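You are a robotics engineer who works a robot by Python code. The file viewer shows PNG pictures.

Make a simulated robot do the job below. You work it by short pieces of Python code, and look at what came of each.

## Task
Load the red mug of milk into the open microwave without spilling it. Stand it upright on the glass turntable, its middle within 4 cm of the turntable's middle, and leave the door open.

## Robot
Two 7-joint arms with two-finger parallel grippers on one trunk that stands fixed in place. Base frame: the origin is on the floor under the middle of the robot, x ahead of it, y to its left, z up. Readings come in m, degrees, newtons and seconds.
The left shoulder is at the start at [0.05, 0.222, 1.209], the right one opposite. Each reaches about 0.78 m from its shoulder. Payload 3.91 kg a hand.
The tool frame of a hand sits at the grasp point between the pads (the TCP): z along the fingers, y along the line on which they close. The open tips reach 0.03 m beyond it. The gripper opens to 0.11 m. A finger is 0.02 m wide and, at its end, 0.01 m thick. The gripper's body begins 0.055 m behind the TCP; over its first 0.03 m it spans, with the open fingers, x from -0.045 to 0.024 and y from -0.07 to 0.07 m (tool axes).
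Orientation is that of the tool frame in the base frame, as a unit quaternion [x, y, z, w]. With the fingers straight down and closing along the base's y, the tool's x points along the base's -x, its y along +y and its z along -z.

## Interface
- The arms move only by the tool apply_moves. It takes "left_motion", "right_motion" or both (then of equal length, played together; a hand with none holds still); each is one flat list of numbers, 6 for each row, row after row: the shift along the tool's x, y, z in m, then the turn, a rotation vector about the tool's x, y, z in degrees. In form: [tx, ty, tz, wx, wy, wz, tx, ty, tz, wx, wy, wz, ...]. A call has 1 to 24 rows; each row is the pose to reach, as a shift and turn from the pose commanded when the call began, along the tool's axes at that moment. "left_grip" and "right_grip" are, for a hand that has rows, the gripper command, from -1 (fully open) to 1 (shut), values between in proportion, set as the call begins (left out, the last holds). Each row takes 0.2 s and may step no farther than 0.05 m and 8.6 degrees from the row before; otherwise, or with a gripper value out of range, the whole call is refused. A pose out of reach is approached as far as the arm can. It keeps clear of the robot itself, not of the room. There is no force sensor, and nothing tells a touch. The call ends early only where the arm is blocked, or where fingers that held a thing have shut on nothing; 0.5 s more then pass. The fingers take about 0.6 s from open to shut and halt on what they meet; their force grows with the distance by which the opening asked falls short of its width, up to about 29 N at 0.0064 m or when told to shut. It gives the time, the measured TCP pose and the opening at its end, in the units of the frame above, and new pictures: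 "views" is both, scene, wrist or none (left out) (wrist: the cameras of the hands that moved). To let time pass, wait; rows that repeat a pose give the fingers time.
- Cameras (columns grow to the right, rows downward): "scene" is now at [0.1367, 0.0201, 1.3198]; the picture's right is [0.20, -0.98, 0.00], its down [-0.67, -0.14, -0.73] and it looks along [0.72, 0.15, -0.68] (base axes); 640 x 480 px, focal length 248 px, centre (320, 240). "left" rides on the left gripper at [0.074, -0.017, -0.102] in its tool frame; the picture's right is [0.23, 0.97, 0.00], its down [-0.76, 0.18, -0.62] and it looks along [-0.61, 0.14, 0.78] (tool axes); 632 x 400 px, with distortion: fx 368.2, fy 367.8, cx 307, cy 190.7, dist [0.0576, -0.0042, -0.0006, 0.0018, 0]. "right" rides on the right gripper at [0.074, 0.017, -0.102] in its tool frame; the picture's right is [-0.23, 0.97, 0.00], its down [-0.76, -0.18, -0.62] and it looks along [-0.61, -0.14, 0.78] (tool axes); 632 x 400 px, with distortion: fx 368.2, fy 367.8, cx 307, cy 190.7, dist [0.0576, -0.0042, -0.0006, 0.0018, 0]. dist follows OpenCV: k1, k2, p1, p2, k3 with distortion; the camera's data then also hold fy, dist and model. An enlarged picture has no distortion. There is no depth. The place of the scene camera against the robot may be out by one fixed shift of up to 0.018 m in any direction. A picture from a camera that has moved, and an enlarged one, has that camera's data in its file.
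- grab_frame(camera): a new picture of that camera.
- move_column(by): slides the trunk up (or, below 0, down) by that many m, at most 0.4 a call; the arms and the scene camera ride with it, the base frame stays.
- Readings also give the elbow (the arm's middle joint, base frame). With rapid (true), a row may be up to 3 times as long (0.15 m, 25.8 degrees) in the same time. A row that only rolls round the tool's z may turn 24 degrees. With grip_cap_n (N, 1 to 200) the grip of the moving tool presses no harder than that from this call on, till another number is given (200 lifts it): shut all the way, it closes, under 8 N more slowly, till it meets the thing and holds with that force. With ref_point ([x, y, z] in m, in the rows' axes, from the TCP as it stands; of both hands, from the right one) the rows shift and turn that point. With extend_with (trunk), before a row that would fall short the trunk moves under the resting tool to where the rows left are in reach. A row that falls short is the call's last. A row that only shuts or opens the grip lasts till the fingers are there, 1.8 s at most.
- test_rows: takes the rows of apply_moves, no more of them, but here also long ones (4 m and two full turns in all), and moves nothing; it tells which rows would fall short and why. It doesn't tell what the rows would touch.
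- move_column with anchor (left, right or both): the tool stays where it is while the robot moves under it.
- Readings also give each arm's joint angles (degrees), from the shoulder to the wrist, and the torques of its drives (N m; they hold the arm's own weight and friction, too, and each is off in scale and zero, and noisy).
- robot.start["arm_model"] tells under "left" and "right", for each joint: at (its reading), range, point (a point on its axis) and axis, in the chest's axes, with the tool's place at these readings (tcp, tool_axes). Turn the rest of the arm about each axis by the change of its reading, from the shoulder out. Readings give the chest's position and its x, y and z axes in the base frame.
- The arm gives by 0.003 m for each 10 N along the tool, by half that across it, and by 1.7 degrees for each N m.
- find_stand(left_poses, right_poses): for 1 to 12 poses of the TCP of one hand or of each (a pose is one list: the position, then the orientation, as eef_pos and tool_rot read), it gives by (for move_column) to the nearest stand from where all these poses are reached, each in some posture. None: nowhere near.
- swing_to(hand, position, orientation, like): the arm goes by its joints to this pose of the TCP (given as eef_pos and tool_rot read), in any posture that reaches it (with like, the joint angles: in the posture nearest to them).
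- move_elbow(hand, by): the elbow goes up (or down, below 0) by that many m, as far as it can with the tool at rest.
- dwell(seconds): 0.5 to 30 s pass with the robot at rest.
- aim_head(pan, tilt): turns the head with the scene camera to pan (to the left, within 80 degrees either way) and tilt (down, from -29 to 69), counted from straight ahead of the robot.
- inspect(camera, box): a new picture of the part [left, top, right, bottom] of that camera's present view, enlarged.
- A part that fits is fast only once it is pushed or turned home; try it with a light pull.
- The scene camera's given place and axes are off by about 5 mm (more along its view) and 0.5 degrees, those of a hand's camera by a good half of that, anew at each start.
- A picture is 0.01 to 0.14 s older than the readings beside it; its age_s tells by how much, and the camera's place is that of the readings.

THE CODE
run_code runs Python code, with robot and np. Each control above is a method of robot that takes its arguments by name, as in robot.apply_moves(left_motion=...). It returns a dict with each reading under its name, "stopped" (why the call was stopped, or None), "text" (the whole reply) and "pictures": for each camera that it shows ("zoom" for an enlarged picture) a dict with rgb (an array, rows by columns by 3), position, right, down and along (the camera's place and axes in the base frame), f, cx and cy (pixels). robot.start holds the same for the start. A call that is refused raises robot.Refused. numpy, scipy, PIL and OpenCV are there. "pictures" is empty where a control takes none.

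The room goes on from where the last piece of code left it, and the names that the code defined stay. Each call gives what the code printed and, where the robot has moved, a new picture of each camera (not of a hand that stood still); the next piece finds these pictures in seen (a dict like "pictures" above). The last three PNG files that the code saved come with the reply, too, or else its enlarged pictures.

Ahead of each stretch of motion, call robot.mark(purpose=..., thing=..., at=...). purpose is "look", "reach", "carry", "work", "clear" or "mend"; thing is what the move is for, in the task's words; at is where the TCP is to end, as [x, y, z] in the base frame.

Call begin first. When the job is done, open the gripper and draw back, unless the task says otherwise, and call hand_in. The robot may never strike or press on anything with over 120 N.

Request:
begin()

```text
The code runs in /workdir/runs/start0.
clock: 0.0
left_eef_pos: [0.3207, 0.1207, 1.3027]
left_tool_rot: [0.0, 1.0, 0.0, 0.0]
left_opening: 0.1102
left_joint angles: [-31.2, 146.7, 74.2, 100.8, -39.5, 99.8, -115.0]
left_joint torques: [7.84, 1.25, 4.65, -3.87, 0.01, 0.0, 0.02]
left_elbow: [0.1882, 0.3716, 1.4273]
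right_eef_pos: [0.266, -0.0854, 1.3173]
right_tool_rot: [0.0, 1.0, 0.0, 0.0]
right_opening: 0.11
right_joint angles: [125.7, 27.3, -67.6, 103.9, -45.5, 114.6, -86.5]
right_joint torques: [8.49, 0.11, 3.87, -3.75, -0.03, 0.01, 0.06]
right_elbow: [0.2664, -0.3413, 1.3758]
trunk travel left (down, up): [-0.451, 0.032]
chest position: [0.0004, -0.0, 1.2097]
chest axes: [[1.0, 0.0, 0.0], [0.0, 1.0, 0.0], [0.0, 0.0, 1.0]]
head pan, tilt: [11.8, 42.8]
at 0 s; pictures: scene, right, left
```

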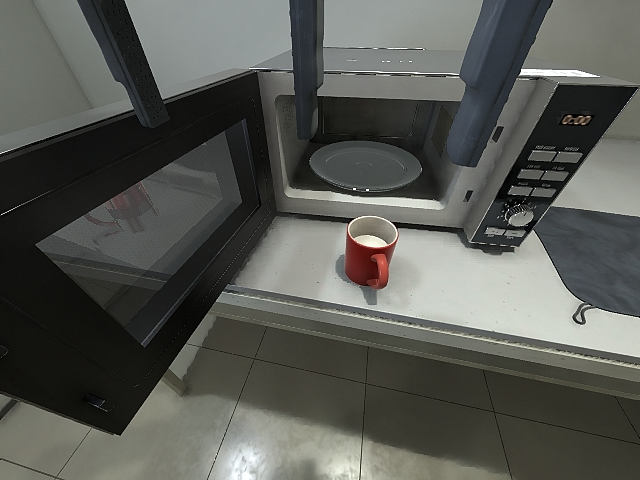

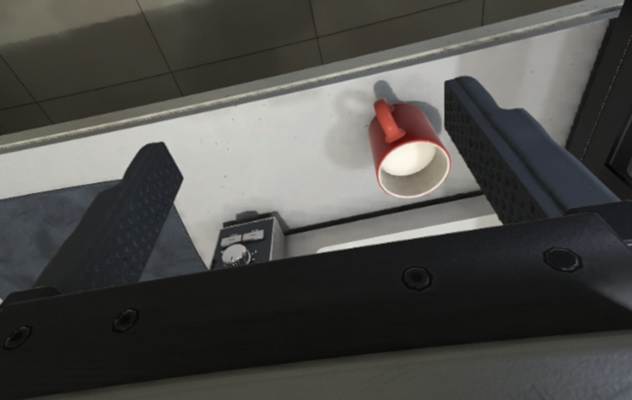

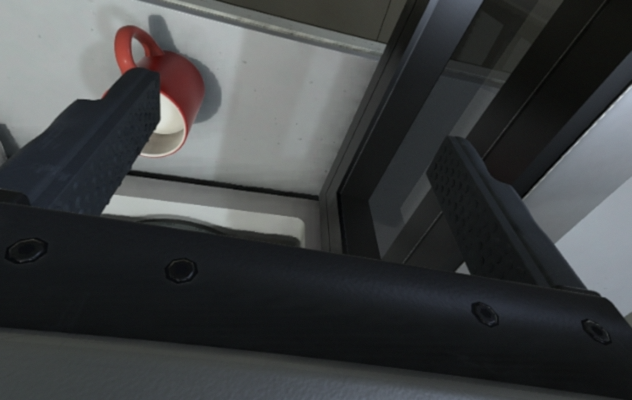

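```python
import json
from PIL import Image
st=robot.start
print(st.keys())
for k,p in st['pictures'].items():
    print(k,{a:(np.round(b,4).tolist() if a!='rgb' and not isinstance(b,str) else (b if isinstance(b,str) else b.shape)) for a,b in p.items()})
print(st['arm_model'])
z=robot.inspect(camera='scene',box=[250,60,530,270])
Image.fromarray(z['pictures']['zoom']['rgb']).save('z1.png'); Z1=z['pictures']['zoom']
print({a:b for a,b in Z1.items() if a!='rgb'},Z1['rgb'].shape)
z=robot.inspect(camera='scene',box=[320,205,440,295])
Image.fromarray(z['pictures']['zoom']['rgb']).save('z2.png'); Z2=z['pictures']['zoom']
```

```text
dict_keys(['stopped', 'text', 'clock', 'left_eef_pos', 'left_tool_rot', 'left_opening', 'left_joint angles', 'left_joint torques', 'left_elbow', 'right_eef_pos', 'right_tool_rot', 'right_opening', 'right_joint angles', 'right_joint torques', 'right_elbow', 'trunk travel left (down, up)', 'chest position', 'chest axes', 'head pan, tilt', 'pictures', 'arm_model'])
scene {'position': [0.1367, 0.0201, 1.3198], 'right': [0.2042, -0.9789, 0.0], 'down': [-0.6655, -0.1388, -0.7334], 'along': [0.7179, 0.1498, -0.6798], 'f': 247.9, 'cx': 320.0, 'cy': 240.0, 'age_s': 0.033, 'rgb': (480, 640, 3)}
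right {'position': [0.1926, -0.0694, 1.4178], 'right': [0.2266, 0.974, 0.0018], 'down': [0.7612, -0.1783, 0.6235], 'along': [0.6076, -0.14, -0.7818], 'f': 368.2, 'cx': 307.0, 'cy': 190.7, 'fy': 367.8, 'dist': [0.0576, -0.0042, -0.0006, 0.0018, 0.0], 'model': 'radial', 'age_s': 0.021, 'rgb': (400, 632, 3)}
left {'position': [0.2451, 0.1041, 1.4039], 'right': [-0.2277, 0.9737, -0.0002], 'down': [0.7619, 0.1784, 0.6226], 'along': [0.6063, 0.1417, -0.7825], 'f': 368.2, 'cx': 307.0, 'cy': 190.7, 'fy': 367.8, 'dist': [0.0576, -0.0042, -0.0006, 0.0018, 0.0], 'model': 'radial', 'age_s': 0.049, 'rgb': (400, 632, 3)}
{'left': {'at': [-31.2, 146.67, 74.16, 100.79, -39.5, 99.84, -115.04], 'range': [[-66.0, 170.0], [-23.0, 147.0], [-147.0, 147.0], [2.0, 144.0], [-164.0, 164.0], [-115.0, 115.0], [-172.0, 172.0]], 'point': [[0.05, 0.1578, 0.0], [0.05, 0.2222, 0.0], [0.0886, 0.2713, 0.0638], [0.189, 0.3697, 0.2189], [0.2378, 0.2952, 0.2499], [0.3196, 0.1204, 0.2835], [0.3196, 0.1204, 0.2285]], 'axis': [[0.0, -1.0, 0.0], [0.8554, 0.0, -0.518], [-0.4328, -0.5494, -0.7147], [0.7452, 0.2281, -0.6266], [-0.4174, 0.8924, -0.1714], [0.9058, 0.4236, 0.0], [-0.0002, 0.0006, 1.0]], 'slides': [False, False, False, False, False, False, False], 'tcp': [0.3196, 0.1203, 0.0935], 'tool_axes': [[-1.0, -0.0003, -0.0002], [-0.0003, 1.0, -0.0006], [0.0002, -0.0006, -1.0]]}, 'right': {'at': [125.73, 27.35, -67.59, 103.91, -45.47, 114.59, -86.53], 'range': [[-66.0, 170.0], [-23.0, 147.0], [-147.0, 147.0], [2.0, 144.0], [-164.0, 164.0], [-115.0, 115.0], [-172.0, 172.0]], 'point': [[0.05, -0.1578, 0.0], [0.05, -0.2222, 0.0], [0.1144, -0.2633, 0.0463], [0.267, -0.3425, 0.1655], [0.2766, -0.2639, 0.2166], [0.2658, -0.0861, 0.2982], [0.2658, -0.0861, 0.2432]], 'axis': [[0.0, -1.0, 0.0], [0.584, 0.0, -0.8118], [0.7211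, -0.4594, 0.5187], [-0.682, -0.3386, 0.6482], [-0.0548, 0.9075, 0.4164], [-0.9982, -0.0603, 0.0001], [-0.0002, 0.0002, -1.0]], 'slides': [False, False, False, False, False, False, False], 'tcp': [0.2658, -0.0861, 0.1082], 'tool_axes': [[-1.0, 0.0001, 0.0002], [0.0001, 1.0, 0.0002], [-0.0002, 0.0002, -1.0]]}}
{'position': array([0.1367, 0.0201, 1.3198]), 'right': array([ 0.2042, -0.9789,  0.    ]), 'down': array([-0.6655, -0.1388, -0.7334]), 'along': array([ 0.7179,  0.1498, -0.6798]), 'f': 566.6, 'cx': 160.0, 'cy': 411.4, 'age_s': 0.033} (480, 640, 3)
at 0 s; pictures: z1.png, z2.png
```

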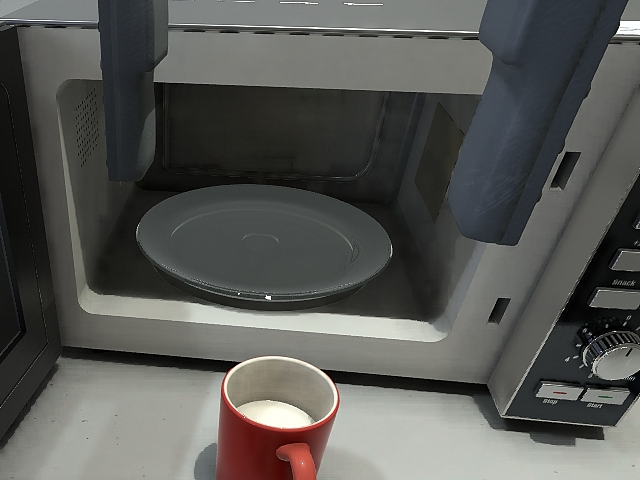

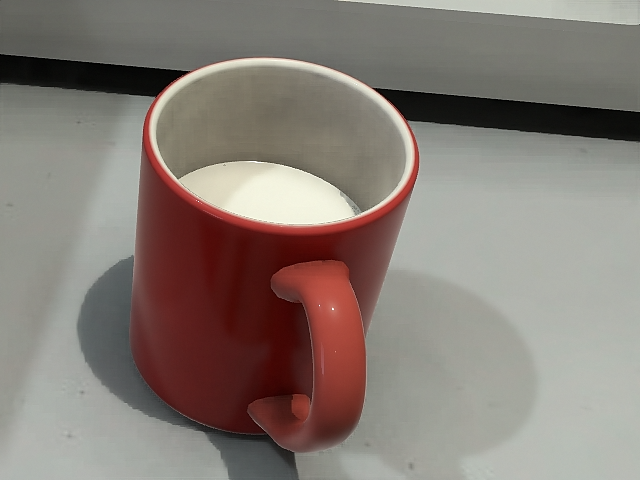

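```python
def zoom(cam,box,name):
    z=robot.inspect(camera=cam,box=box)['pictures']['zoom']
    Image.fromarray(z['rgb']).save(name); 
    print(name,{a:(np.round(b,4).tolist()) for a,b in z.items() if a!='rgb'},z['rgb'].shape)
    return z
ZR=zoom('right',[320,70,530,210],'zr.png')
ZL=zoom('left',[60,10,300,170],'zl.png')
ZR2=zoom('right',[190,170,380,290],'zr2.png')
```

```text
zr.png {'position': [0.1926, -0.0694, 1.4178], 'right': [0.2266, 0.974, 0.0018], 'down': [0.7612, -0.1783, 0.6235], 'along': [0.6076, -0.14, -0.7818], 'f': 1046.0, 'cx': -12.0, 'cy': 340.8, 'age_s': 0.021} (396, 632, 3)
zl.png {'position': [0.2451, 0.1041, 1.4039], 'right': [-0.2277, 0.9737, -0.0002], 'down': [0.7619, 0.1784, 0.6226], 'along': [0.6063, 0.1417, -0.7825], 'f': 921.0, 'cx': 627.3, 'cy': 446.1, 'age_s': 0.049} (396, 632, 3)
zr2.png {'position': [0.1926, -0.0694, 1.4178], 'right': [0.2266, 0.974, 0.0018], 'down': [0.7612, -0.1783, 0.6235], 'along': [0.6076, -0.14, -0.7818], 'f': 1216.9, 'cx': 388.2, 'cy': 68.4, 'age_s': 0.021} (396, 632, 3)
at 0 s; pictures: zr.png, zl.png, zr2.png
```

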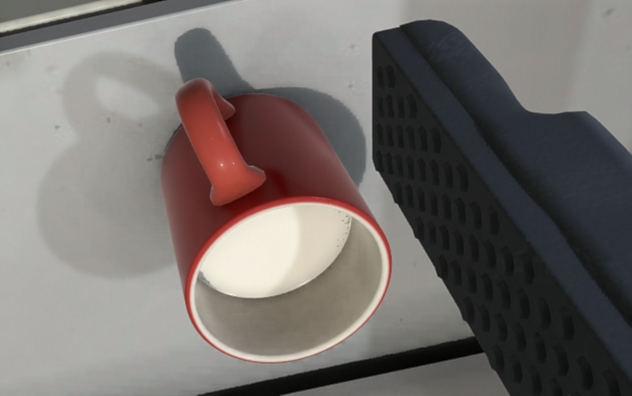

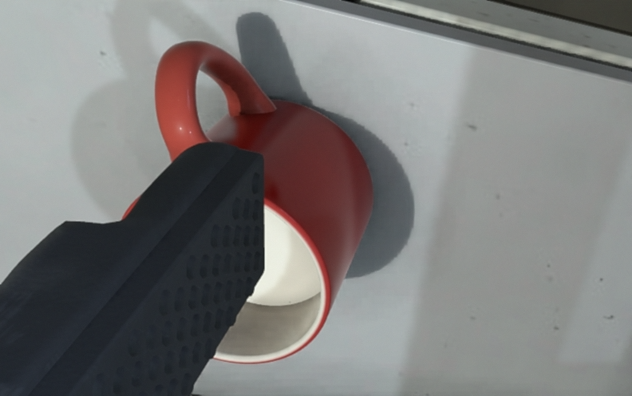

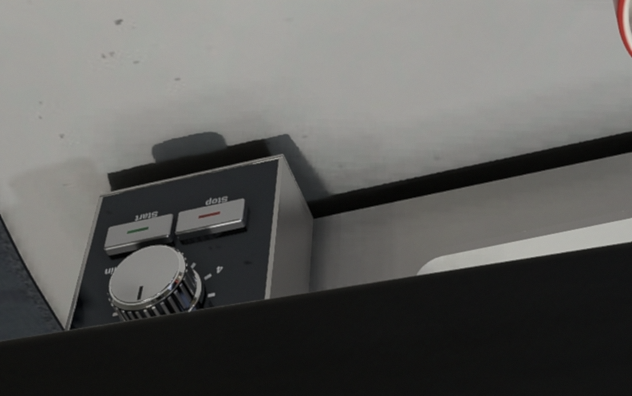

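```python
import cv2
from scipy.optimize import least_squares
from scipy.spatial.transform import Rotation as Rot
def ray(p,u,v):
    if 'dist' in p and p.get('dist') is not None:
        K=np.array([[p['f'],0,p['cx']],[0,p['fy'],p['cy']],[0,0,1]])
        x,y=cv2.undistortPoints(np.array([[[u,v]]],float),K,np.array(p['dist']))[0,0]
    else: x,y=(u-p['cx'])/p['f'],(v-p['cy'])/p['f']
    d=x*np.array(p['right'])+y*np.array(p['down'])+np.array(p['along'])
    return np.array(p['position'],float),d/np.linalg.norm(d)
def proj(p,P):
    P=np.atleast_2d(P)-np.array(p['position'])
    X=np.stack([P@np.array(p['right']),P@np.array(p['down']),P@np.array(p['along'])],1)
    if 'dist' in p and p.get('dist') is not None:
        K=np.array([[p['f'],0,p['cx']],[0,p['fy'],p['cy']],[0,0,1]])
        return cv2.projectPoints(X,np.zeros(3),np.zeros(3),K,np.array(p['dist']))[0][:,0]
    return np.stack([p['cx']+p['f']*X[:,0]/X[:,2],p['cy']+p['f']*X[:,1]/X[:,2]],1)
def tri(obs):
    A=np.zeros((3,3));b=np.zeros(3);rs=[ray(*o) for o in obs]
    for o,d in rs:
        M=np.eye(3)-np.outer(d,d);A+=M;b+=M@o
    P=np.linalg.solve(A,b)
    return P,[round(float(np.linalg.norm(np.cross(P-o,d))),4) for o,d in rs]
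def onz(p,u,v,z):
    o,d=ray(p,u,v);return o+d*(z-o[2])/d[2]
def big(p,box,name,s=3):
    im=Image.fromarray(p['rgb']).crop(box).resize(((box[2]-box[0])*s,(box[3]-box[1])*s),Image.LANCZOS);im.save(name)
def redmask(p):
    r=p['rgb'].astype(float)
    m=((r[...,0]>1.5*r[...,1])&(r[...,0]>30)&(r[...,0]>1.5*r[...,2])).astype(np.uint8)
    return m
rimS=[(143,135),(153,100),(185,72),(260,57),(330,68),(385,98),(412,130),(420,165),(408,196),(375,222),(310,235),(250,228),(195,206),(158,173)]
rimR=[(185,298),(192,265),(215,232),(250,208),(305,195),(350,204),(380,228),(393,265),(384,303),(355,335),(315,356),(268,364),(222,353),(195,328)]
rimL=[(265,197),(295,220),(320,255),(332,297),(322,335),(295,355),(255,364),(215,358),(123,218)]
def res(x):
    r=[]
    for p,pts in ((Z2,rimS),(ZR,rimR),(ZL,rimL)):
        for u,v in pts:
            P=onz(p,u,v,x[2]); r.append(np.hypot(*(P[:2]-x[:2]))-x[3])
    return np.array(r)
f=least_squares(res,[0.45,0,1.0,0.04]);print(f.x,np.round(f.fun,4))
def res2(x):
    r=[]
    for p,pts in ((ZR,rimR),(ZL,rimL)):
        for u,v in pts:
            P=onz(p,u,v,x[2]); r.append(np.hypot(*(P[:2]-x[:2]))-x[3])
    return np.array(r)
f=least_squares(res2,[0.45,0,1.0,0.04]);print(f.x,np.round(f.fun,4))
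print('panel corner',tri([(Z1,502,416),(ZR2,282,155)]))
print('panel corner R',tri([(Z1,616,426),(ZR2,102,196)]))
print('stop',tri([(Z1,559,392),(ZR2,209,214)]))
print('start',tri([(Z1,608,397),(ZR2,138,230)]))
print('inner',tri([(Z1,488,385),(ZR2,314,218)]))
```

```text
[ 0.47143758 -0.00528963  1.04791614  0.04317272] [ 0.0052  0.002  -0.0016 -0.0074 -0.0091 -0.0082 -0.0056 -0.0022  0.0012
  0.0044  0.0068  0.0079  0.0083  0.0073 -0.002  -0.0053 -0.007  -0.007
 -0.0051 -0.0023  0.0011  0.0053  0.0089  0.0102  0.01    0.0088  0.0055
  0.0014 -0.0002 -0.0054 -0.0113 -0.0141 -0.0118 -0.0082 -0.0014  0.0046
  0.0165]
[ 0.44819866 -0.00830473  1.08625882  0.03997651] [ 0.0003 -0.0006 -0.0009 -0.0011 -0.0014 -0.0016 -0.0016 -0.0007  0.0007
  0.0011  0.0013  0.0018  0.0016  0.0008  0.0025  0.0021  0.0011  0.0008
  0.0004 -0.0014 -0.0025 -0.003   0.0002]
panel corner (array([ 0.6110611 , -0.22743563,  0.93345179]), [0.0033, 0.0033])
panel corner R (array([ 0.61734993, -0.33260929,  0.93425823]), [0.0032, 0.0032])
stop (array([ 0.60941623, -0.26290412,  0.97196271]), [0.0026, 0.0026])
start (array([ 0.60742006, -0.30145653,  0.97567059]), [0.0039, 0.0039])
inner (array([ 0.66134693, -0.22407574,  0.93264584]), [0.0042, 0.0042])
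at 0 s; pictures: none, as the robot has not moved
```

```python
ZS3=zoom('scene',[200,190,400,340],'zs3.png')
ZL3=zoom('left',[170,20,420,220],'zl3.png')
ZR3=zoom('right',[470,0,632,170],'zr3.png')
```

```text
zs3.png {'position': [0.1367, 0.0201, 1.3198], 'right': [0.2042, -0.9789, 0.0], 'down': [-0.6655, -0.1388, -0.7334], 'along': [0.7179, 0.1498, -0.6798], 'f': 793.2, 'cx': 384.0, 'cy': 160.0, 'age_s': 0.033} (480, 640, 3)
zl3.png {'position': [0.2451, 0.1041, 1.4039], 'right': [-0.2277, 0.9737, -0.0002], 'down': [0.7619, 0.1784, 0.6226], 'along': [0.6063, 0.1417, -0.7825], 'f': 735.9, 'cx': 339.8, 'cy': 337.1, 'age_s': 0.049} (396, 632, 3)
zr3.png {'position': [0.1926, -0.0694, 1.4178], 'right': [0.2266, 0.974, 0.0018], 'down': [0.7612, -0.1783, 0.6235], 'along': [0.6076, -0.14, -0.7818], 'f': 877.3, 'cx': -160.5, 'cy': 442.7, 'age_s': 0.021} (396, 632, 3)
at 0 s; pictures: zs3.png, zl3.png, zr3.png
```

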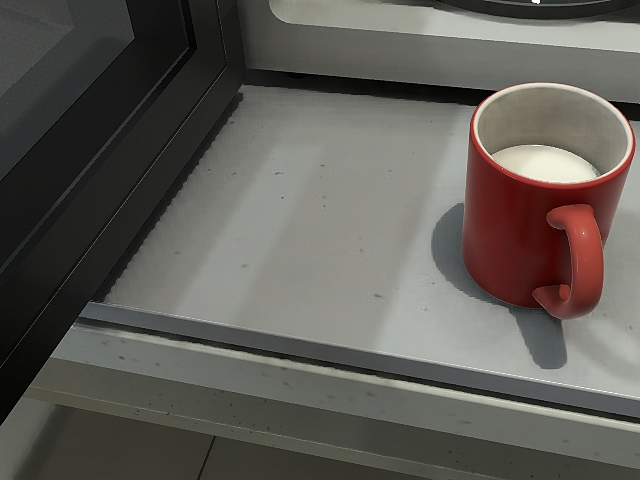

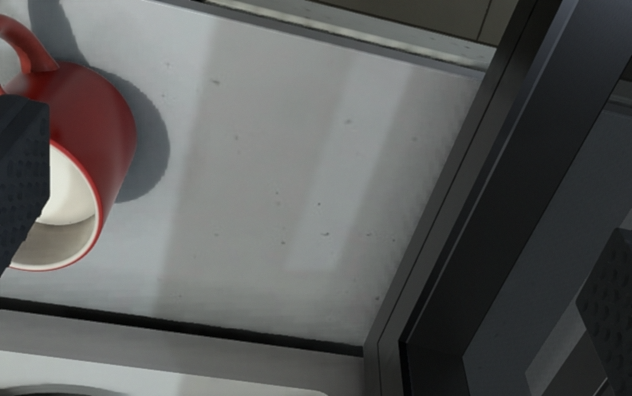

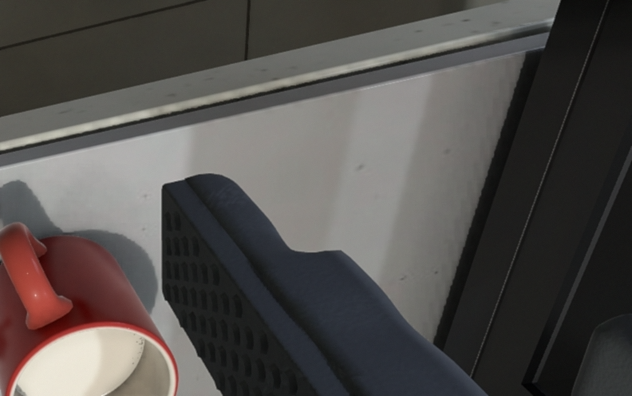

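```python
pts={
'A':[(ZS3,378,296),(ZL3,215,82)],
'B':[(ZS3,244,266),(ZL3,348,122),(ZR3,360,168)],
'C':[(ZS3,177,253),(ZL3,414,139),(ZR3,446,151)],
'D':[(ZS3,279,173),(ZL3,326,234),(ZR3,403,279)],
'E':[(ZS3,282,198),(ZL3,319,204)],
'F':[(ZS3,323,166),(ZL3,283,242)],
'G':[(ZS3,362,250),(ZL3,237,138)],
'H':[(ZS3,236,172),(ZL3,368,234),(ZR3,436,272)],
'I':[(ZS3,423,283),(ZL3,166,96),(ZR3,145,196)],
'S':[(ZS3,552,369),(ZL,256,12),(ZR,195,28)]}
for k,o in pts.items():
    print(k,tri(o), tri(o[1:]) if len(o)==3 else '')
def which(p):
    pos=np.array(p['position'])
    return 0 if abs(pos[2]-1.3198)<1e-3 else (1 if pos[1]>0 else 2)
def adj(p,c):
    i=which(p); q=dict(p); R=Rot.from_rotvec(c[6*i+3:6*i+6]).as_matrix()
    q['position']=np.array(p['position'])+c[6*i:6*i+3]
    for a in('right','down','along'): q[a]=R@np.array(p[a])
    return q
free={'pc':[(Z1,502,416),(ZR2,282,155)],'pcr':[(Z1,616,426),(ZR2,102,196)],'stop':[(Z1,559,392),(ZR2,209,214)],'start':[(Z1,608,397),(ZR2,138,230)],'inner':[(Z1,488,385),(ZR2,314,218)]}
def resid(x):
    c=x[:18]; zc=x[18]; m=x[19:23]; r=[]
    r+=list(c[0:3]/0.011)+list(c[3:6]/np.radians(.4))
    for i in(1,2): r+=list(c[6*i:6*i+3]/0.003)+list(c[6*i+3:6*i+6]/np.radians(.3))
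    j=23
    for k,o in pts.items():
        P=np.array([x[j],x[j+1],zc]);j+=2
        for p,u,v in o: r+=list((proj(adj(p,c),P)[0]-[u,v])/(1.0 if k!='S' else 4))
    for k,o in free.items():
        P=x[j:j+3];j+=3
        for p,u,v in o: r+=list((proj(adj(p,c),P)[0]-[u,v])/1.5)
    for p,pp in ((Z2,rimS),(ZR,rimR),(ZL,rimL)):
        q=adj(p,c)
        for u,v in pp:
            P=onz(q,u,v,m[2]); r.append((np.hypot(*(P[:2]-m[:2]))-m[3])/0.0007)
    return np.array(r)
x0=np.r_[np.zeros(18),0.96,[0.46,0,1.06,0.04],np.concatenate([tri(o)[0][:2] for o in pts.values()]),np.concatenate([tri(o)[0] for o in free.values()])]
f=least_squares(resid,x0,loss='soft_l1');x=f.x
cov=np.linalg.inv(f.jac.T@f.jac)
np.set_printoptions(suppress=True,precision=4,linewidth=150)
print(x[:18].reshape(3,6)); print('zc',x[18],'mug',x[19:23],'sd',np.sqrt(np.diag(cov))[18:23]); print(x[-15:].reshape(5,3)); print(np.round(f.fun,1))
CAL=x[:18].copy()
```

```text
A (array([0.40726003, 0.07297511, 0.9656532 ]), [0.0077, 0.0077]) 
B (array([0.41773056, 0.1559485 , 0.96482457]), [0.0095, 0.0062, 0.0079]) (array([0.41032098, 0.14652228, 0.99141454]), [0.0022, 0.0022])
C (array([0.4195886 , 0.19895585, 0.96333953]), [0.0089, 0.0059, 0.0075]) (array([0.41171679, 0.18719872, 0.99035809]), [0.0019, 0.0019])
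D (array([0.46710586, 0.1550915 , 1.00433026]), [0.0152, 0.0103, 0.013]) (array([0.44798215, 0.14477629, 1.04799282]), [0.0029, 0.0029])
E (array([0.47613008, 0.1507139 , 0.95848235]), [0.0076, 0.0076]) 
F (array([0.51061266, 0.1326631 , 0.95863072]), [0.0079, 0.0079]) 
G (array([0.4409698 , 0.09026685, 0.96197195]), [0.0074, 0.0074]) 
H (array([0.47507447, 0.18381825, 0.98825986]), [0.0122, 0.0075, 0.0115]) (array([0.45657298, 0.17037745, 1.0294993 ]), [0.0002, 0.0002])
I (array([0.41626058, 0.04768901, 0.9722118 ]), [0.0091, 0.0107, 0.0032]) (array([0.41317971, 0.04311893, 0.98457249]), [0.006, 0.006])
S (array([ 0.3796165 , -0.02268468,  0.97350858]), [0.0101, 0.0069, 0.0075]) (array([ 0.37488798, -0.02297384,  0.99797537]), [0.0019, 0.0019])
[[ 0.0064 -0.0069  0.0162 -0.0031 -0.0022 -0.0007]
 [ 0.0012  0.      0.0003 -0.0003  0.0013  0.0049]
 [-0.0018  0.0004 -0.0011  0.0007  0.0012 -0.003 ]]
zc 0.9874907802797694 mug [ 0.4503 -0.0083  1.0815  0.0403] sd [0.0126 0.0071 0.0027 0.0095 0.0011]
[[ 0.5465 -0.2016  1.0067]
 [ 0.5493 -0.2895  1.0097]
 [ 0.5446 -0.2319  1.0393]
 [ 0.5414 -0.2631  1.0446]
 [ 0.5889 -0.1984  1.0066]]
[  0.6  -0.6   1.5  -0.4  -0.3  -0.1   0.4   0.    0.1  -0.1   0.3   0.9  -0.6   0.1  -0.4   0.1   0.2  -0.6   0.4   0.1   0.4   0.    0.9  -0.8
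  -0.6   0.4   0.8  -3.9   1.3  -0.6  -1.    0.4   1.2  -3.2  -2.4   0.4   1.2  -0.6 -50.4  14.    0.1  -0.5   0.1  -0.4  -0.2  -0.2  -0.2  -0.2
  -0.6  -0.1  -0.6  -0.   -2.4   1.7   1.1   0.  -30.3   1.6   7.1   0.9   0.6  -0.8   1.8  28.8  -0.6  -0.    0.3   0.2  -1.4  -0.1   0.2   0.2
   0.1   0.1   0.2   0.3   0.2   0.1   0.6   1.1   0.5   0.3  -0.2  -0.3  -0.2  -0.1  -0.2  -0.3  -0.2  -0.1  -0.   -0.1   0.3  -0.5   0.   -0.1
  -0.    0.1   0.3   0.6  -0.2  -0.4  -0.1  -0.1  -0.1  -0.5  -0.1   0.2   0.3  -0.2  -0.7  -0.3   0.8   0.4  -0.    0.3   0.3  -0.3   0.4   0.1
  -0.6   0.3   1.3  -0.1  -0.4  -0.7   0.2]
at 0 s; pictures: none, as the robot has not moved
```

```python
pts['D']=pts['D'][:2]; pts['H']=[(ZS3,236,172),(ZL3,368,234),(ZR3,403,279)]; pts['I']=pts['I'][:2]
f=least_squares(resid,x,loss='soft_l1');x=f.x
cov=np.linalg.inv(f.jac.T@f.jac)
print(x[:18].reshape(3,6)); print('zc',x[18],'mug',x[19:23],'sd',np.sqrt(np.diag(cov))[18:23]); print(x[-15:].reshape(5,3)); print(np.round(f.fun,1))
CAL=x[:18].copy()
ZA=zoom('scene',[245,60,385,165],'za.png')
ZB=zoom('scene',[260,125,400,230],'zb.png')
ZC=zoom('scene',[360,125,500,230],'zc.png')
```

```text
[[ 0.0066 -0.0065  0.015  -0.0021 -0.0058 -0.002 ]
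 [ 0.0007  0.0001 -0.0006  0.0005 -0.0011  0.0006]
 [-0.0012  0.0003 -0.      0.001   0.0042  0.0009]]
zc 0.9905444748095363 mug [ 0.448  -0.0077  1.0841  0.04  ] sd [0.0121 0.0068 0.0026 0.0091 0.0011]
[[ 0.5435 -0.1992  1.01  ]
 [ 0.5472 -0.2867  1.0123]
 [ 0.5421 -0.2294  1.042 ]
 [ 0.5394 -0.2606  1.0469]
 [ 0.5845 -0.1955  1.0108]]
[ 0.6 -0.6  1.4 -0.3 -0.8 -0.3  0.2  0.  -0.2  0.1 -0.2  0.1 -0.4  0.1 -0.   0.2  0.8  0.2  0.3  0.1  0.3  0.   0.3 -0.6 -0.2 -0.1  0.3 -0.5  0.3
 -0.1 -0.2 -0.5  0.5  0.2 -0.4 -0.1 -0.4 -0.   0.2 -0.5  0.2 -0.4 -0.  -0.2  0.  -0.1 -0.6 -0.1 -0.6 -0.  -0.9  1.   0.   0.7 -0.6  0.1  3.   0.3
  4.5  0.2 -0.7  0.2  0.3  0.1 -1.1  0.1  0.2  0.2  0.1  0.1  0.1  0.2  0.1  0.1  0.6  0.9  0.4  0.3 -0.3 -0.5 -0.3 -0.2 -0.3 -0.4 -0.2 -0.1 -0.2
 -0.2  0.3 -0.3  0.1 -0.1 -0.2 -0.   0.2  0.5 -0.1 -0.4 -0.1 -0.2  0.  -0.3  0.1  0.4  0.4 -0.  -0.5 -0.2  0.7  0.3 -0.2  0.1  0.2 -0.2  0.3 -0.
 -0.7  0.2  1.3  0.  -0.2 -0.5  0. ]
za.png {'position': [0.1367, 0.0201, 1.3198], 'right': [0.2042, -0.9789, 0.0], 'down': [-0.6655, -0.1388, -0.7334], 'along': [0.7179, 0.1498, -0.6798], 'f': 1133.1, 'cx': 342.9, 'cy': 822.9, 'age_s': 0.033} (480, 640, 3)
zb.png {'position': [0.1367, 0.0201, 1.3198], 'right': [0.2042, -0.9789, 0.0], 'down': [-0.6655, -0.1388, -0.7334], 'along': [0.7179, 0.1498, -0.6798], 'f': 1133.1, 'cx': 274.3, 'cy': 525.7, 'age_s': 0.033} (480, 640, 3)
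zc.png {'position': [0.1367, 0.0201, 1.3198], 'right': [0.2042, -0.9789, 0.0], 'down': [-0.6655, -0.1388, -0.7334], 'along': [0.7179, 0.1498, -0.6798], 'f': 1133.1, 'cx': -182.9, 'cy': 525.7, 'age_s': 0.033} (480, 640, 3)
at 0 s; pictures: za.png, zb.png, zc.png
```

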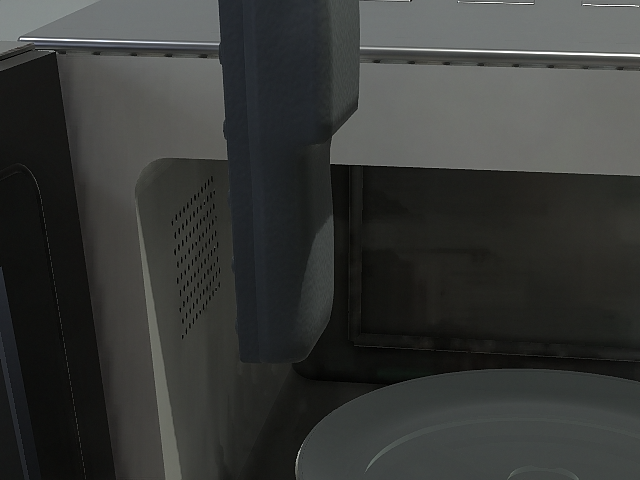

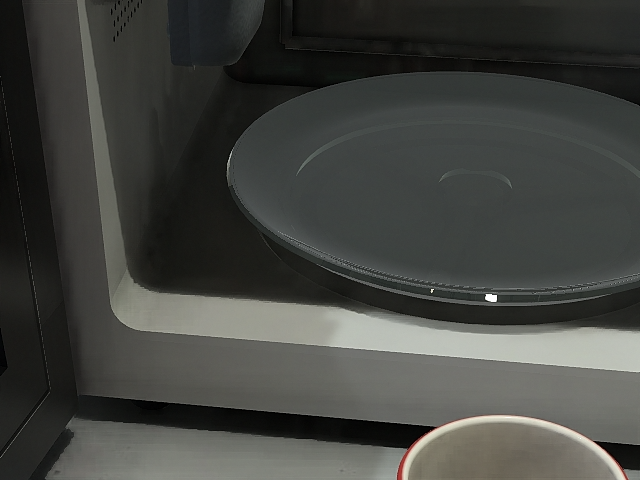

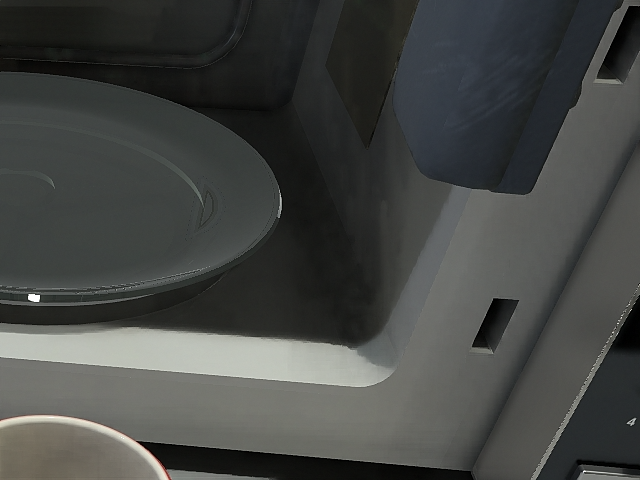

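```python
S0=st['pictures']['scene'];L0=st['pictures']['left'];R0=st['pictures']['right']
A=lambda p:adj(p,CAL)
print('bottom left corner',tri([(A(ZB),78,395),(A(ZL3),363,357)]))
for zz in (1.0,1.01):
  print('bottom edge',zz,[onz(A(p),u,v,zz) for p,u,v in [(ZB,78,395),(ZB,400,424),(ZC,150,442),(ZC,472,471),(ZL3,363,357),(ZL3,0,307),(ZR2,314,218),(ZR2,630,153)]])
# sill edge: line from scene and left and right
for zz in (1.04,1.05,1.06):
  print('sill',zz,[onz(A(p),u,v,zz)[:2] for p,u,v in [(ZB,145,332),(ZB,630,371),(ZC,360,386),(ZL3,0,351),(ZL3,310,389),(ZR2,440,256),(ZR2,630,219)]])
def onx(p,u,v,X):
    o,d=ray(p,u,v);return o+d*(X-o[0])/d[0]
for nm,(p,u,v) in dict(topL=(ZA,170,158),topM=(ZA,630,176),left=(ZA,136,195),leftlow=(ZB,111,300),rightlow=(ZC,398,360),righthi=(ZC,470,190),roofL=(ZA,57,53),roofM=(ZA,630,68),topR=(Z1,480,94)).items():
    print(nm,onx(A(p),u,v,0.58))
print('counter edge',[onz(A(p),u,v,0.9905)[:2] for p,u,v in [(ZS3,100,303),(ZS3,630,396),(ZR3,0,168),(ZR3,540,47)]])
```

```text
bottom left corner (array([0.5658, 0.1969, 1.0079]), [0.0009, 0.0009])
bottom edge 1.0 [array([0.5753, 0.2019, 1.    ]), array([0.5848, 0.0415, 1.    ]), array([ 0.5912, -0.0567,  1.    ]), array([ 0.5999, -0.2025,  1.    ]), array([0.5729, 0.198 , 1.    ]), array([ 0.5862, -0.0528,  1.    ]), array([ 0.5951, -0.1989,  1.    ]), array([ 0.5874, -0.0451,  1.    ])]
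bottom edge 1.01 [array([0.5624, 0.1963, 1.01  ]), array([0.5716, 0.0407, 1.01  ]), array([ 0.5778, -0.0546,  1.01  ]), array([ 0.5862, -0.1961,  1.01  ]), array([0.5648, 0.1957, 1.01  ]), array([ 0.5777, -0.0489,  1.01  ]), array([ 0.5855, -0.1957,  1.01  ]), array([ 0.5779, -0.0457,  1.01  ])]
sill 1.04 [array([0.5782, 0.1649]), array([ 0.5928, -0.059 ]), array([ 0.5981, -0.1405]), array([ 0.5887, -0.0391]), array([0.5757, 0.1612]), array([ 0.5928, -0.1375]), array([ 0.5886, -0.0516])]
sill 1.05 [array([0.5634, 0.1598]), array([ 0.5775, -0.0565]), array([ 0.5827, -0.1352]), array([ 0.5793, -0.0351]), array([0.5666, 0.1596]), array([ 0.5821, -0.1357]), array([ 0.5781, -0.052 ])]
sill 1.06 [array([0.5487, 0.1547]), array([ 0.5623, -0.054 ]), array([ 0.5673, -0.13  ]), array([ 0.5698, -0.0312]), array([0.5575, 0.158 ]), array([ 0.5715, -0.1339]), array([ 0.5676, -0.0525])]
topL [0.58   0.1666 1.236 ]
topM [0.58   0.0054 1.2382]
left [0.58   0.1809 1.2234]
leftlow [0.58   0.1809 1.0543]
rightlow [ 0.58   -0.1448  1.0665]
righthi [ 0.58   -0.1451  1.1424]
roofL [0.58   0.204  1.2661]
roofM [0.58   0.0106 1.2685]
topR [ 0.58   -0.1051  1.2402]
counter edge [array([0.3687, 0.2145]), array([ 0.3696, -0.0626]), array([ 0.3689, -0.0275]), array([0.3683, 0.2202])]
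at 0 s; pictures: none, as the robot has not moved
```

```python
tt=[(ZB,228,168),(ZB,240,135),(ZB,280,105),(ZB,340,84),(ZB,400,74),(ZB,460,71),(ZB,540,78),(ZB,620,98),(ZC,200,114),(ZC,250,147),(ZC,275,180),(ZC,280,205),(ZC,260,240),(ZC,200,270),(ZC,120,287),(ZB,490,292),(ZB,400,281),(ZB,320,254),(ZB,260,220),(ZB,235,192)]
for zz in (1.06,1.065,1.07,1.075,1.08,1.09):
    P=np.array([onz(A(p),u,v,zz)[:2] for p,u,v in tt])
    f=least_squares(lambda c:np.hypot(*(P-c[:2]).T)-c[2],[.7,0,.13]); print(zz,f.x,np.abs(f.fun).max(), 'hub',onz(A(ZB),476,184,zz-.008))
print('back corners',onz(A(ZB),232,80,1.049),onz(A(ZC),287,108,1.049))
# handle
print('handle top root',tri([(A(Z2),311,270),(A(ZR),238,188)]))
print('handle top highlight',tri([(A(Z2),325,310),(A(ZR),219,165),(A(ZL),181,128)]))
# mug bottom
for zz in (0.9905,):
    P=np.array([onz(A(p),u,v,zz+.003)[:2] for p,u,v in [(Z2,133,350),(Z2,150,390),(Z2,190,420),(Z2,240,434),(ZR,260,94),(ZR,300,105),(ZL,320,110),(ZL,355,145)]])
    print(np.hypot(*(P-x[19:21]).T))
# door
for nm,o in dict(hinge_top=(S0,257,70),).items(): print(nm,onx(A(o[0]),o[1],o[2],0.565))
print('door bottom',[onz(A(S0),u,v,1.008) for u,v in [(277,213),(215,303),(121,435)]])
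print('door top',[onz(A(S0),u,v,1.268) for u,v in [(257,72),(130,116),(0,160),(0,140),(100,108)]])
# overlay handle hypotheses
def overlay(p,Ps,name,col=(0,255,0)):
    im=p['rgb'].copy()
    for P in Ps:
        for u,v in proj(p,P):
            if abs(u)<3000 and abs(v)<3000: cv2.circle(im,(int(round(u)),int(round(v))),1,col,-1)
    if name: Image.fromarray(im).save(name)
    return im
mc=x[19:21].copy(); th=np.linspace(0,2*np.pi,50)
circ=lambda c,r,z:np.stack([c[0]+r*np.cos(th),c[1]+r*np.sin(th),z+0*th],1)
ha=np.radians(192); hd=np.array([np.cos(ha),np.sin(ha)])
t=np.linspace(-np.pi/2,np.pi/2,20)
H=np.c_[mc+np.outer(0.04+0.03*np.cos(t)**0.6,hd),1.039+0.028*np.sin(t)]
Ps=[circ(mc,.04,1.084),circ(mc,.04,0.9905),H]
ims=[overlay(A(p),Ps,None) for p in (Z2,ZR,ZL)]
for i,im in enumerate(ims): Image.fromarray(im).save(f'o{i}.png')
```

```text
1.06 [0.7481 0.0234 0.1354] 0.002442438499919458 hub [0.7408 0.0227 1.052 ]
1.065 [0.7371 0.0233 0.1329] 0.0023979904930828966 hub [0.7302 0.0226 1.057 ]
1.07 [0.7261 0.0231 0.1304] 0.002353542504413858 hub [0.7196 0.0224 1.062 ]
1.075 [0.7151 0.0229 0.128 ] 0.002309094530927591 hub [0.7091 0.0222 1.067 ]
1.08 [0.7041 0.0227 0.1255] 0.002264646566457293 hub [0.6985 0.0221 1.072 ]
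1.09 [0.6821 0.0224 0.1206] 0.0021757506385201714 hub [0.6774 0.0218 1.082 ]
back corners [0.8645 0.1899 1.049 ] [ 0.8877 -0.1338  1.049 ]
handle top root (array([ 0.4093, -0.0207,  1.0703]), [0.0008, 0.0008])
handle top highlight (array([ 0.3988, -0.0264,  1.0675]), [0.0017, 0.0007, 0.001])
[0.0369 0.0383 0.0385 0.0383 0.0378 0.0382 0.0393 0.0371]
hinge_top [0.565  0.1979 1.2705]
door bottom [array([0.5592, 0.1956, 1.008 ]), array([0.3202, 0.2126, 1.008 ]), array([0.1535, 0.2276, 1.008 ])]
door top [array([0.5644, 0.1981, 1.268 ]), array([0.3367, 0.222 , 1.268 ]), array([0.2451, 0.2334, 1.268 ]), array([0.2702, 0.2695, 1.268 ]), array([0.3518, 0.2677, 1.268 ])]
at 0 s; pictures: o0.png, o1.png, o2.png
```

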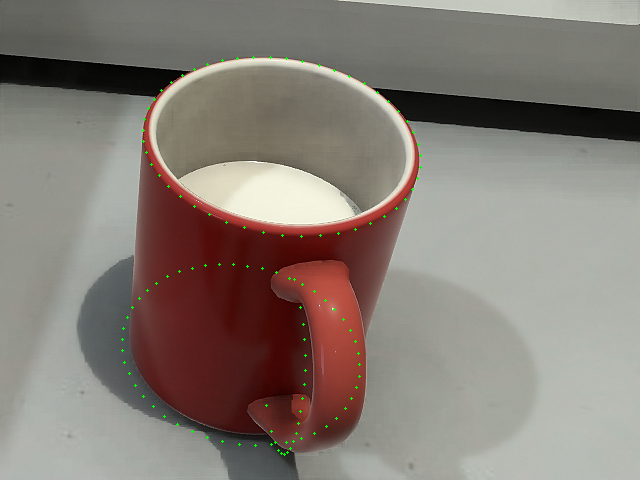

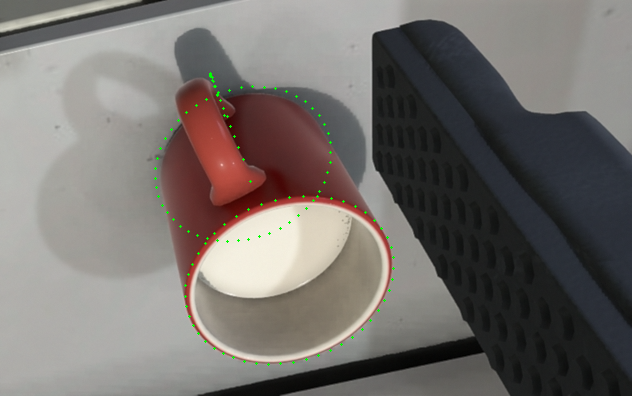

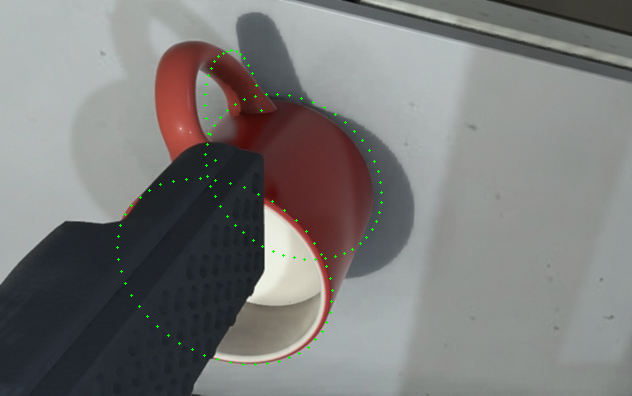

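```python
robot.mark(purpose='look',thing='gripper outline against the microwave opening',at=[0.266,-0.0854,1.3173])
r=robot.aim_head(pan=14,tilt=5)
S1=r['pictures']['scene'];print(r['text']);print({a:b for a,b in S1.items() if a!='rgb'})
```

```text
clock: 1.4
left_eef_pos: [0.3207, 0.1207, 1.3027]
left_tool_rot: [0.0, 1.0, 0.0, 0.0]
left_opening: 0.1102
left_joint angles: [-31.2, 146.7, 74.2, 100.8, -39.5, 99.8, -115.0]
left_joint torques: [7.83, 1.2, 4.65, -3.88, 0.0, -0.01, 0.03]
left_elbow: [0.1882, 0.3716, 1.4273]
right_eef_pos: [0.266, -0.0854, 1.3173]
right_tool_rot: [0.0, 1.0, 0.0, 0.0]
right_opening: 0.11
right_joint angles: [125.7, 27.3, -67.6, 103.9, -45.5, 114.6, -86.5]
right_joint torques: [8.51, -0.12, 3.83, -3.73, -0.04, -0.04, 0.07]
right_elbow: [0.2664, -0.3413, 1.3758]
trunk travel left (down, up): [-0.451, 0.032]
chest position: [0.0004, -0.0, 1.2097]
chest axes: [[1.0, 0.0, 0.0], [0.0, 1.0, 0.0], [0.0, 0.0, 1.0]]
head pan, tilt: [14.0, 5.0]
{'position': array([0.1499, 0.0273, 1.3925]), 'right': array([ 0.2416, -0.9704,  0.    ]), 'down': array([-0.0847, -0.0211, -0.9962]), 'along': array([ 0.9667,  0.2407, -0.0872]), 'f': 247.9, 'cx': 320.0, 'cy': 240.0, 'age_s': 0.044}
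at 1 s; pictures: scene
```

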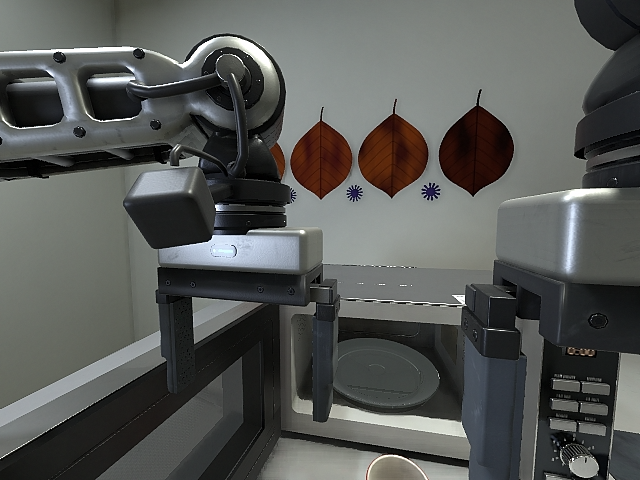

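```python
ZH=zoom('scene',[100,120,340,300],'zh.png')
ZM=zoom('scene',[270,285,490,450],'zm.png')
Rl=Rot.from_quat(st['left_tool_rot']).as_matrix(); pl=np.array(st['left_eef_pos'])
def T(P): return np.atleast_2d(P)@Rl.T+pl
def boxpts(lo,hi,n=12):
    out=[]
    for ax in range(3):
        o=[a for a in range(3) if a!=ax]
        for a in (lo,hi):
            for b in (lo,hi):
                for s in np.linspace(lo[ax],hi[ax],n):
                    p=np.zeros(3);p[ax]=s;p[o[0]]=a[o[0]];p[o[1]]=b[o[1]];out.append(p)
    return np.array(out)
def adjS(p,c=None):
    c=CAL if c is None else c
    q=dict(p); R=Rot.from_rotvec(c[3:6]).as_matrix(); q['position']=np.array(p['position'])+c[:3]
    for a in('right','down','along'): q[a]=R@np.array(p[a])
    return q
G=[T(boxpts([-.045,-.07,-.085],[.024,.07,-.055])),T(boxpts([-.01,.055,-.055],[.01,.065,.03])),T(boxpts([-.01,-.065,-.055],[.01,-.055,.03])),np.array([L0['position']])]
im=overlay(adjS(S1),G,None); 
Image.fromarray(im).crop((100,100,420,440)).resize((960,1020),Image.LANCZOS).save('o.png')
```

```text
zh.png {'position': [0.1499, 0.0273, 1.3925], 'right': [0.2416, -0.9704, 0.0], 'down': [-0.0847, -0.0211, -0.9962], 'along': [0.9667, 0.2407, -0.0872], 'f': 661.0, 'cx': 586.7, 'cy': 320.0, 'age_s': 0.044} (480, 640, 3)
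zm.png {'position': [0.1499, 0.0273, 1.3925], 'right': [0.2416, -0.9704, 0.0], 'down': [-0.0847, -0.0211, -0.9962], 'along': [0.9667, 0.2407, -0.0872], 'f': 721.1, 'cx': 145.5, 'cy': -130.9, 'age_s': 0.044} (480, 640, 3)
at 1 s; pictures: zh.png, zm.png, o.png
```

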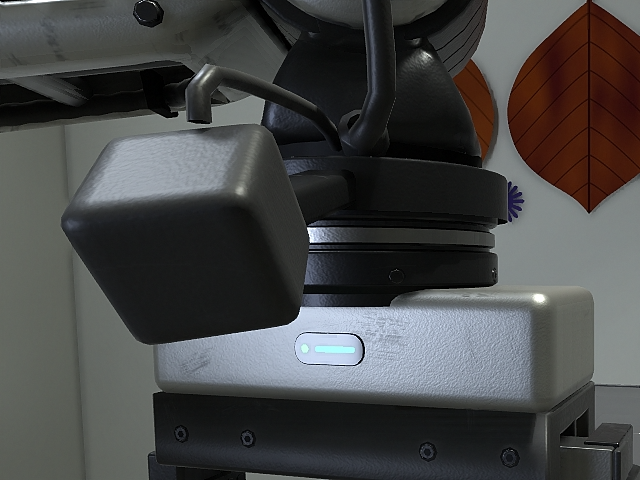

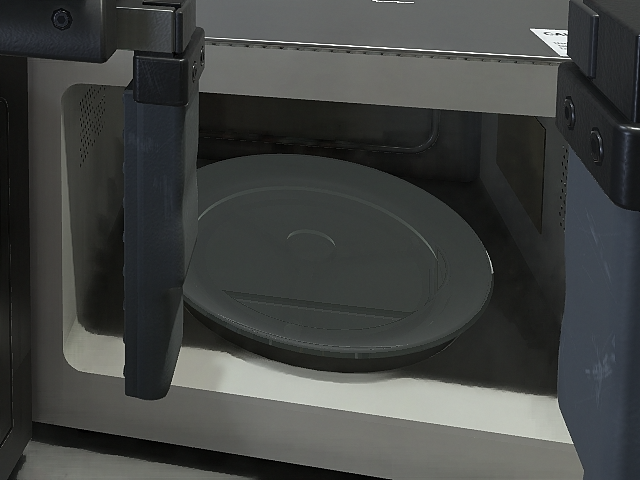

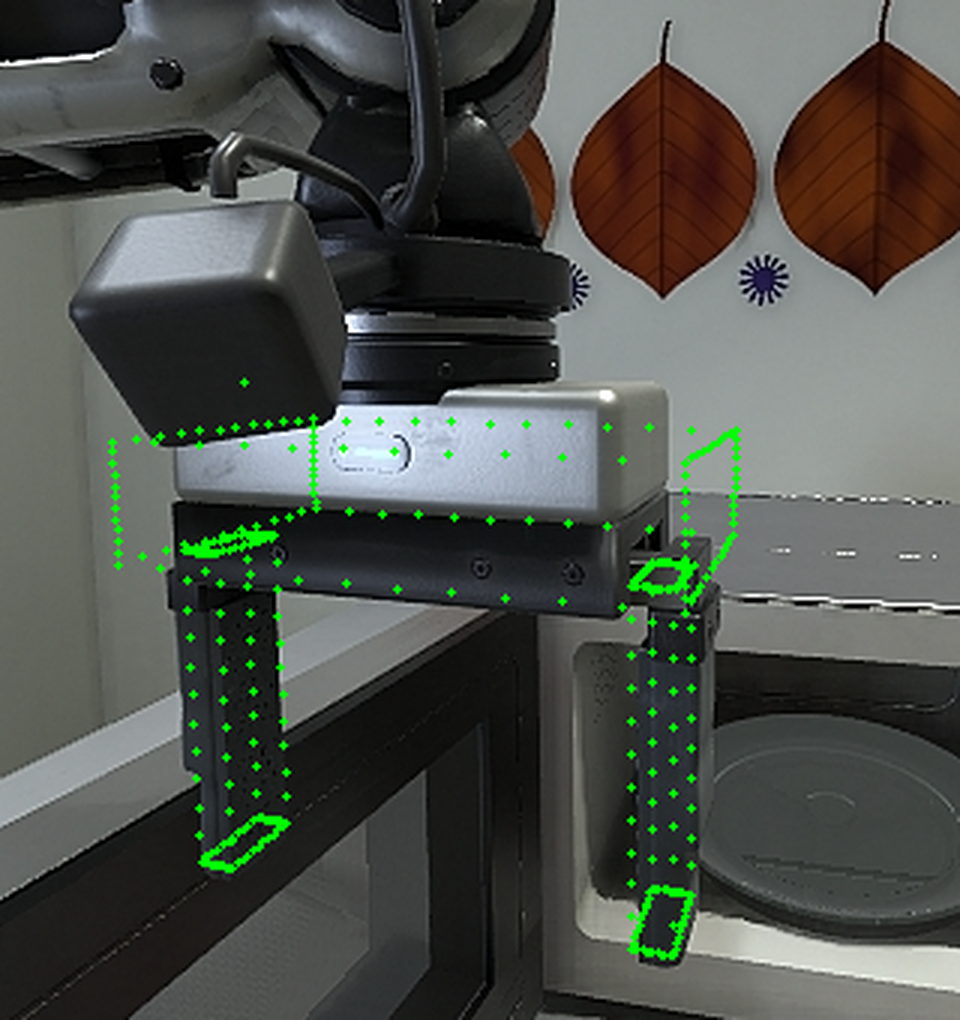

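```python
Cr,Cd,Ca=[np.array(L0[a]) for a in('right','down','along')];Cp=np.array(L0['position'])
# corners: (sr,sd,back?)
obs=[((1,-1,1),(55,222)),((-1,-1,1),(245,205)),((-1,1,1),(270,120)),((1,1,1),(103,134)),((1,-1,0),(133,351)),((-1,-1,0),(305,324)),((-1,1,0),(313,238))]
c2=CAL.copy(); c2[:3]+=[0,0.002,0.0005]
def corner(b,s): return Cp+Cr*(b[3]+s[0]*b[0])+Cd*(b[4]+s[1]*b[1])+Ca*(b[5]-s[2]*b[2])
def rr(b): return np.r_[np.concatenate([proj(adjS(ZH,c2),corner(b,s))[0]-uv for s,uv in obs])/3,b[3]/.004,b[4]/.002,b[5]/.003]
f=least_squares(rr,[.02,.02,.025,0,0,0]);print(f.x,np.round(f.fun,1))
CB=np.array([corner(f.x,(a,b,c)) for a in(1,-1) for b in(1,-1) for c in(0,1)]);CBt=(CB-pl)@Rl;print(CBt)
tt2=[(200,168),(250,156),(300,154),(360,163),(420,188),(465,222),(488,258),(491,285),(475,315),(430,340),(360,349),(290,340),(230,321),(190,296)]
for zz in (1.055,1.06,1.065,1.07,1.075,1.08,1.09):
    P=np.array([onz(adjS(ZM),u,v,zz)[:2] for u,v in tt2])
    f=least_squares(lambda c:np.hypot(*(P-c[:2]).T)-c[2],[.7,0,.13]); print(zz,f.x,np.abs(f.fun).max())
print('hub',tri([(adjS(ZM),310,230),(A(ZB),476,169)]))
def onface(p,u,v):
    o,d=ray(p,u,v);n=np.array([np.cos(np.radians(3.1)),np.sin(np.radians(3.1)),0]);return o+d*((np.array([0.5755,0,0])-o)@n)/(d@n)
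print('top',[onface(adjS(ZM),u,v) for u,v in[(80,84),(205,93),(555,117)]],[onface(A(p),u,v) for p,u,v in[(ZA,170,158),(ZA,630,176),(Z1,480,94)]])
print('sill',[onface(adjS(ZM),u,v) for u,v in[(90,373),(300,404),(570,444)]],[onface(A(p),u,v) for p,u,v in[(ZB,145,332),(ZB,630,371),(ZC,360,386)]])
print('roller ring', [ (zz,onz(A(ZB),490,324,zz),onz(adjS(ZM),360,372,zz)) for zz in (1.049,)])
```

```text
[ 0.0122  0.0092  0.0223 -0.0012  0.0001  0.0004] [-3.6 -5.8 -3.4  0.   4.9  5.1  5.7  0.4 -1.5 -6.7 -5.   2.5  4.5  6.  -0.3  0.   0.1]
[[ 0.0708 -0.0042 -0.1067]
 [ 0.0844 -0.0073 -0.1241]
 [ 0.0848 -0.0074 -0.0952]
 [ 0.0984 -0.0106 -0.1127]
 [ 0.0653 -0.0279 -0.1067]
 [ 0.0788 -0.0311 -0.1241]
 [ 0.0793 -0.0312 -0.0953]
 [ 0.0928 -0.0343 -0.1127]]
1.055 [0.7542 0.0223 0.1357] 0.0020483183871678745
1.06 [0.7458 0.0223 0.1338] 0.0020192591665255666
1.065 [0.7373 0.0223 0.1319] 0.0019902018315991477
1.07 [0.7288 0.0223 0.1299] 0.001961144044386659
1.075 [0.7203 0.0222 0.128 ] 0.00193208592582933
1.08 [0.7118 0.0222 0.1261] 0.0019030276918096944
1.09 [0.6949 0.0222 0.1222] 0.0018449115615956496
hub (array([0.7558, 0.0242, 1.0537]), [0.0001, 0.0001])
top [array([0.5667, 0.1631, 1.2387]), array([0.5708, 0.086 , 1.2391]), array([ 0.5812, -0.1057,  1.2406])] [array([0.5667, 0.1619, 1.239 ]), array([0.5752, 0.0055, 1.2393]), array([ 0.5812, -0.1055,  1.2399])]
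sill [array([0.567 , 0.1573, 1.0498]), array([0.5741, 0.0267, 1.0506]), array([ 0.5821, -0.1221,  1.0514])] [array([0.5668, 0.161 , 1.0477]), array([ 0.5786, -0.0567,  1.0493]), array([ 0.5828, -0.1353,  1.0499])]
roller ring [(1.049, array([0.6045, 0.0059, 1.049 ]), array([ 0.6108, -0.0098,  1.049 ]))]
at 1 s; pictures: none, as the robot has not moved
```

```python
def corner2(b,s):
    R=Rot.from_rotvec(b[6:9]).as_matrix()
    return Cp+R@(Cr*(b[3]+s[0]*b[0])+Cd*(b[4]+s[1]*b[1])+Ca*(b[5]-s[2]*b[2]))
def rr(b): return np.r_[np.concatenate([proj(adjS(ZH,c2),corner2(b,s))[0]-uv for s,uv in obs])/3,b[3]/.004,b[4]/.002,b[5]/.003]
f=least_squares(rr,[.012,.01,.022,0,0,0,0,0,0]);print(f.x,np.round(f.fun,1))
CB=np.array([corner2(f.x,(a,b,c)) for a in(1,-1) for b in(1,-1) for c in(0,1)]);CBt=(CB-pl)@Rl;print(CBt)
# handle fit: outer silhouette points in vertical plane through mug centre
for ang in (196,199,202):
    hd=np.array([np.cos(np.radians(ang)),np.sin(np.radians(ang)),0]);n=np.cross([0,0,1],hd)
    out=[]
    for p,u,v in [(ZL,190,150),(ZL,176,110),(ZL,178,72),(ZL,197,55),(ZL,225,68),(ZL,253,108),(Z2,311,280),(Z2,335,320),(Z2,340,370),(Z2,333,415),(Z2,280,415),(ZR,236,185),(ZR,215,150),(ZR,197,105)]:
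        o,d=ray(A(p),u,v);P=o+d*((np.r_[mc,0]-o)@n)/(d@n);out.append([(P-np.r_[mc,0])@hd,P[2]])
    print(ang,np.round(np.array(out).T,3))
def ori(yaw,pitch,up=True):
    y,p=np.radians([yaw,pitch]);z=np.array([np.cos(y)*np.cos(p),np.sin(y)*np.cos(p),-np.sin(p)])
    xx=np.array([np.cos(y)*np.sin(p),np.sin(y)*np.sin(p),np.cos(p)])*(1 if up else -1)
    return Rot.from_matrix(np.c_[xx,np.cross(z,xx),z])
for up,pit in((True,0),(False,20)):
    print(robot.find_stand(right_poses=[list(p)+list(ori(yw,pit,up).as_quat()) for p,yw in[((0.33,-0.05,1.06),20),((0.43,-0.014,1.05),20),((0.45,-0.01,1.14),18),((0.705,0.018,1.125),12)]])['text'])
```

```text
[ 0.0114  0.011   0.0223 -0.001   0.0001 -0.     -0.1216 -0.0557  0.1825] [-1.4  0.7  1.4 -0.8  0.  -0.1  0.4  0.3  1.2 -0.8 -1.4  0.7 -0.3  0.  -0.3  0.1 -0. ]
[[ 0.0722 -0.0028 -0.1068]
 [ 0.0861 -0.0064 -0.1239]
 [ 0.0871 -0.0114 -0.093 ]
 [ 0.101  -0.0149 -0.11  ]
 [ 0.0631 -0.0236 -0.1099]
 [ 0.077  -0.0272 -0.1269]
 [ 0.078  -0.0321 -0.096 ]
 [ 0.0919 -0.0357 -0.1131]]
196 [[0.048 0.062 0.072 0.072 0.062 0.041 0.045 0.065 0.076 0.079 0.045 0.081 0.112 0.118]
 [1.077 1.077 1.067 1.048 1.027 1.012 1.072 1.078 1.07  1.056 1.013 1.13  1.158 1.141]]
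199 [[0.046 0.06  0.07  0.07  0.06  0.04  0.04  0.059 0.068 0.071 0.041 0.045 0.067 0.072]
 [1.073 1.071 1.059 1.04  1.02  1.007 1.066 1.071 1.061 1.046 1.006 1.073 1.081 1.052]]
202 [[0.045 0.059 0.068 0.069 0.058 0.038 0.036 0.054 0.063 0.065 0.037 0.031 0.048 0.052]
 [1.068 1.065 1.052 1.032 1.013 1.003 1.062 1.065 1.054 1.037 1.001 1.051 1.047 1.014]]
by: None
by: None
at 1 s; pictures: scene
```

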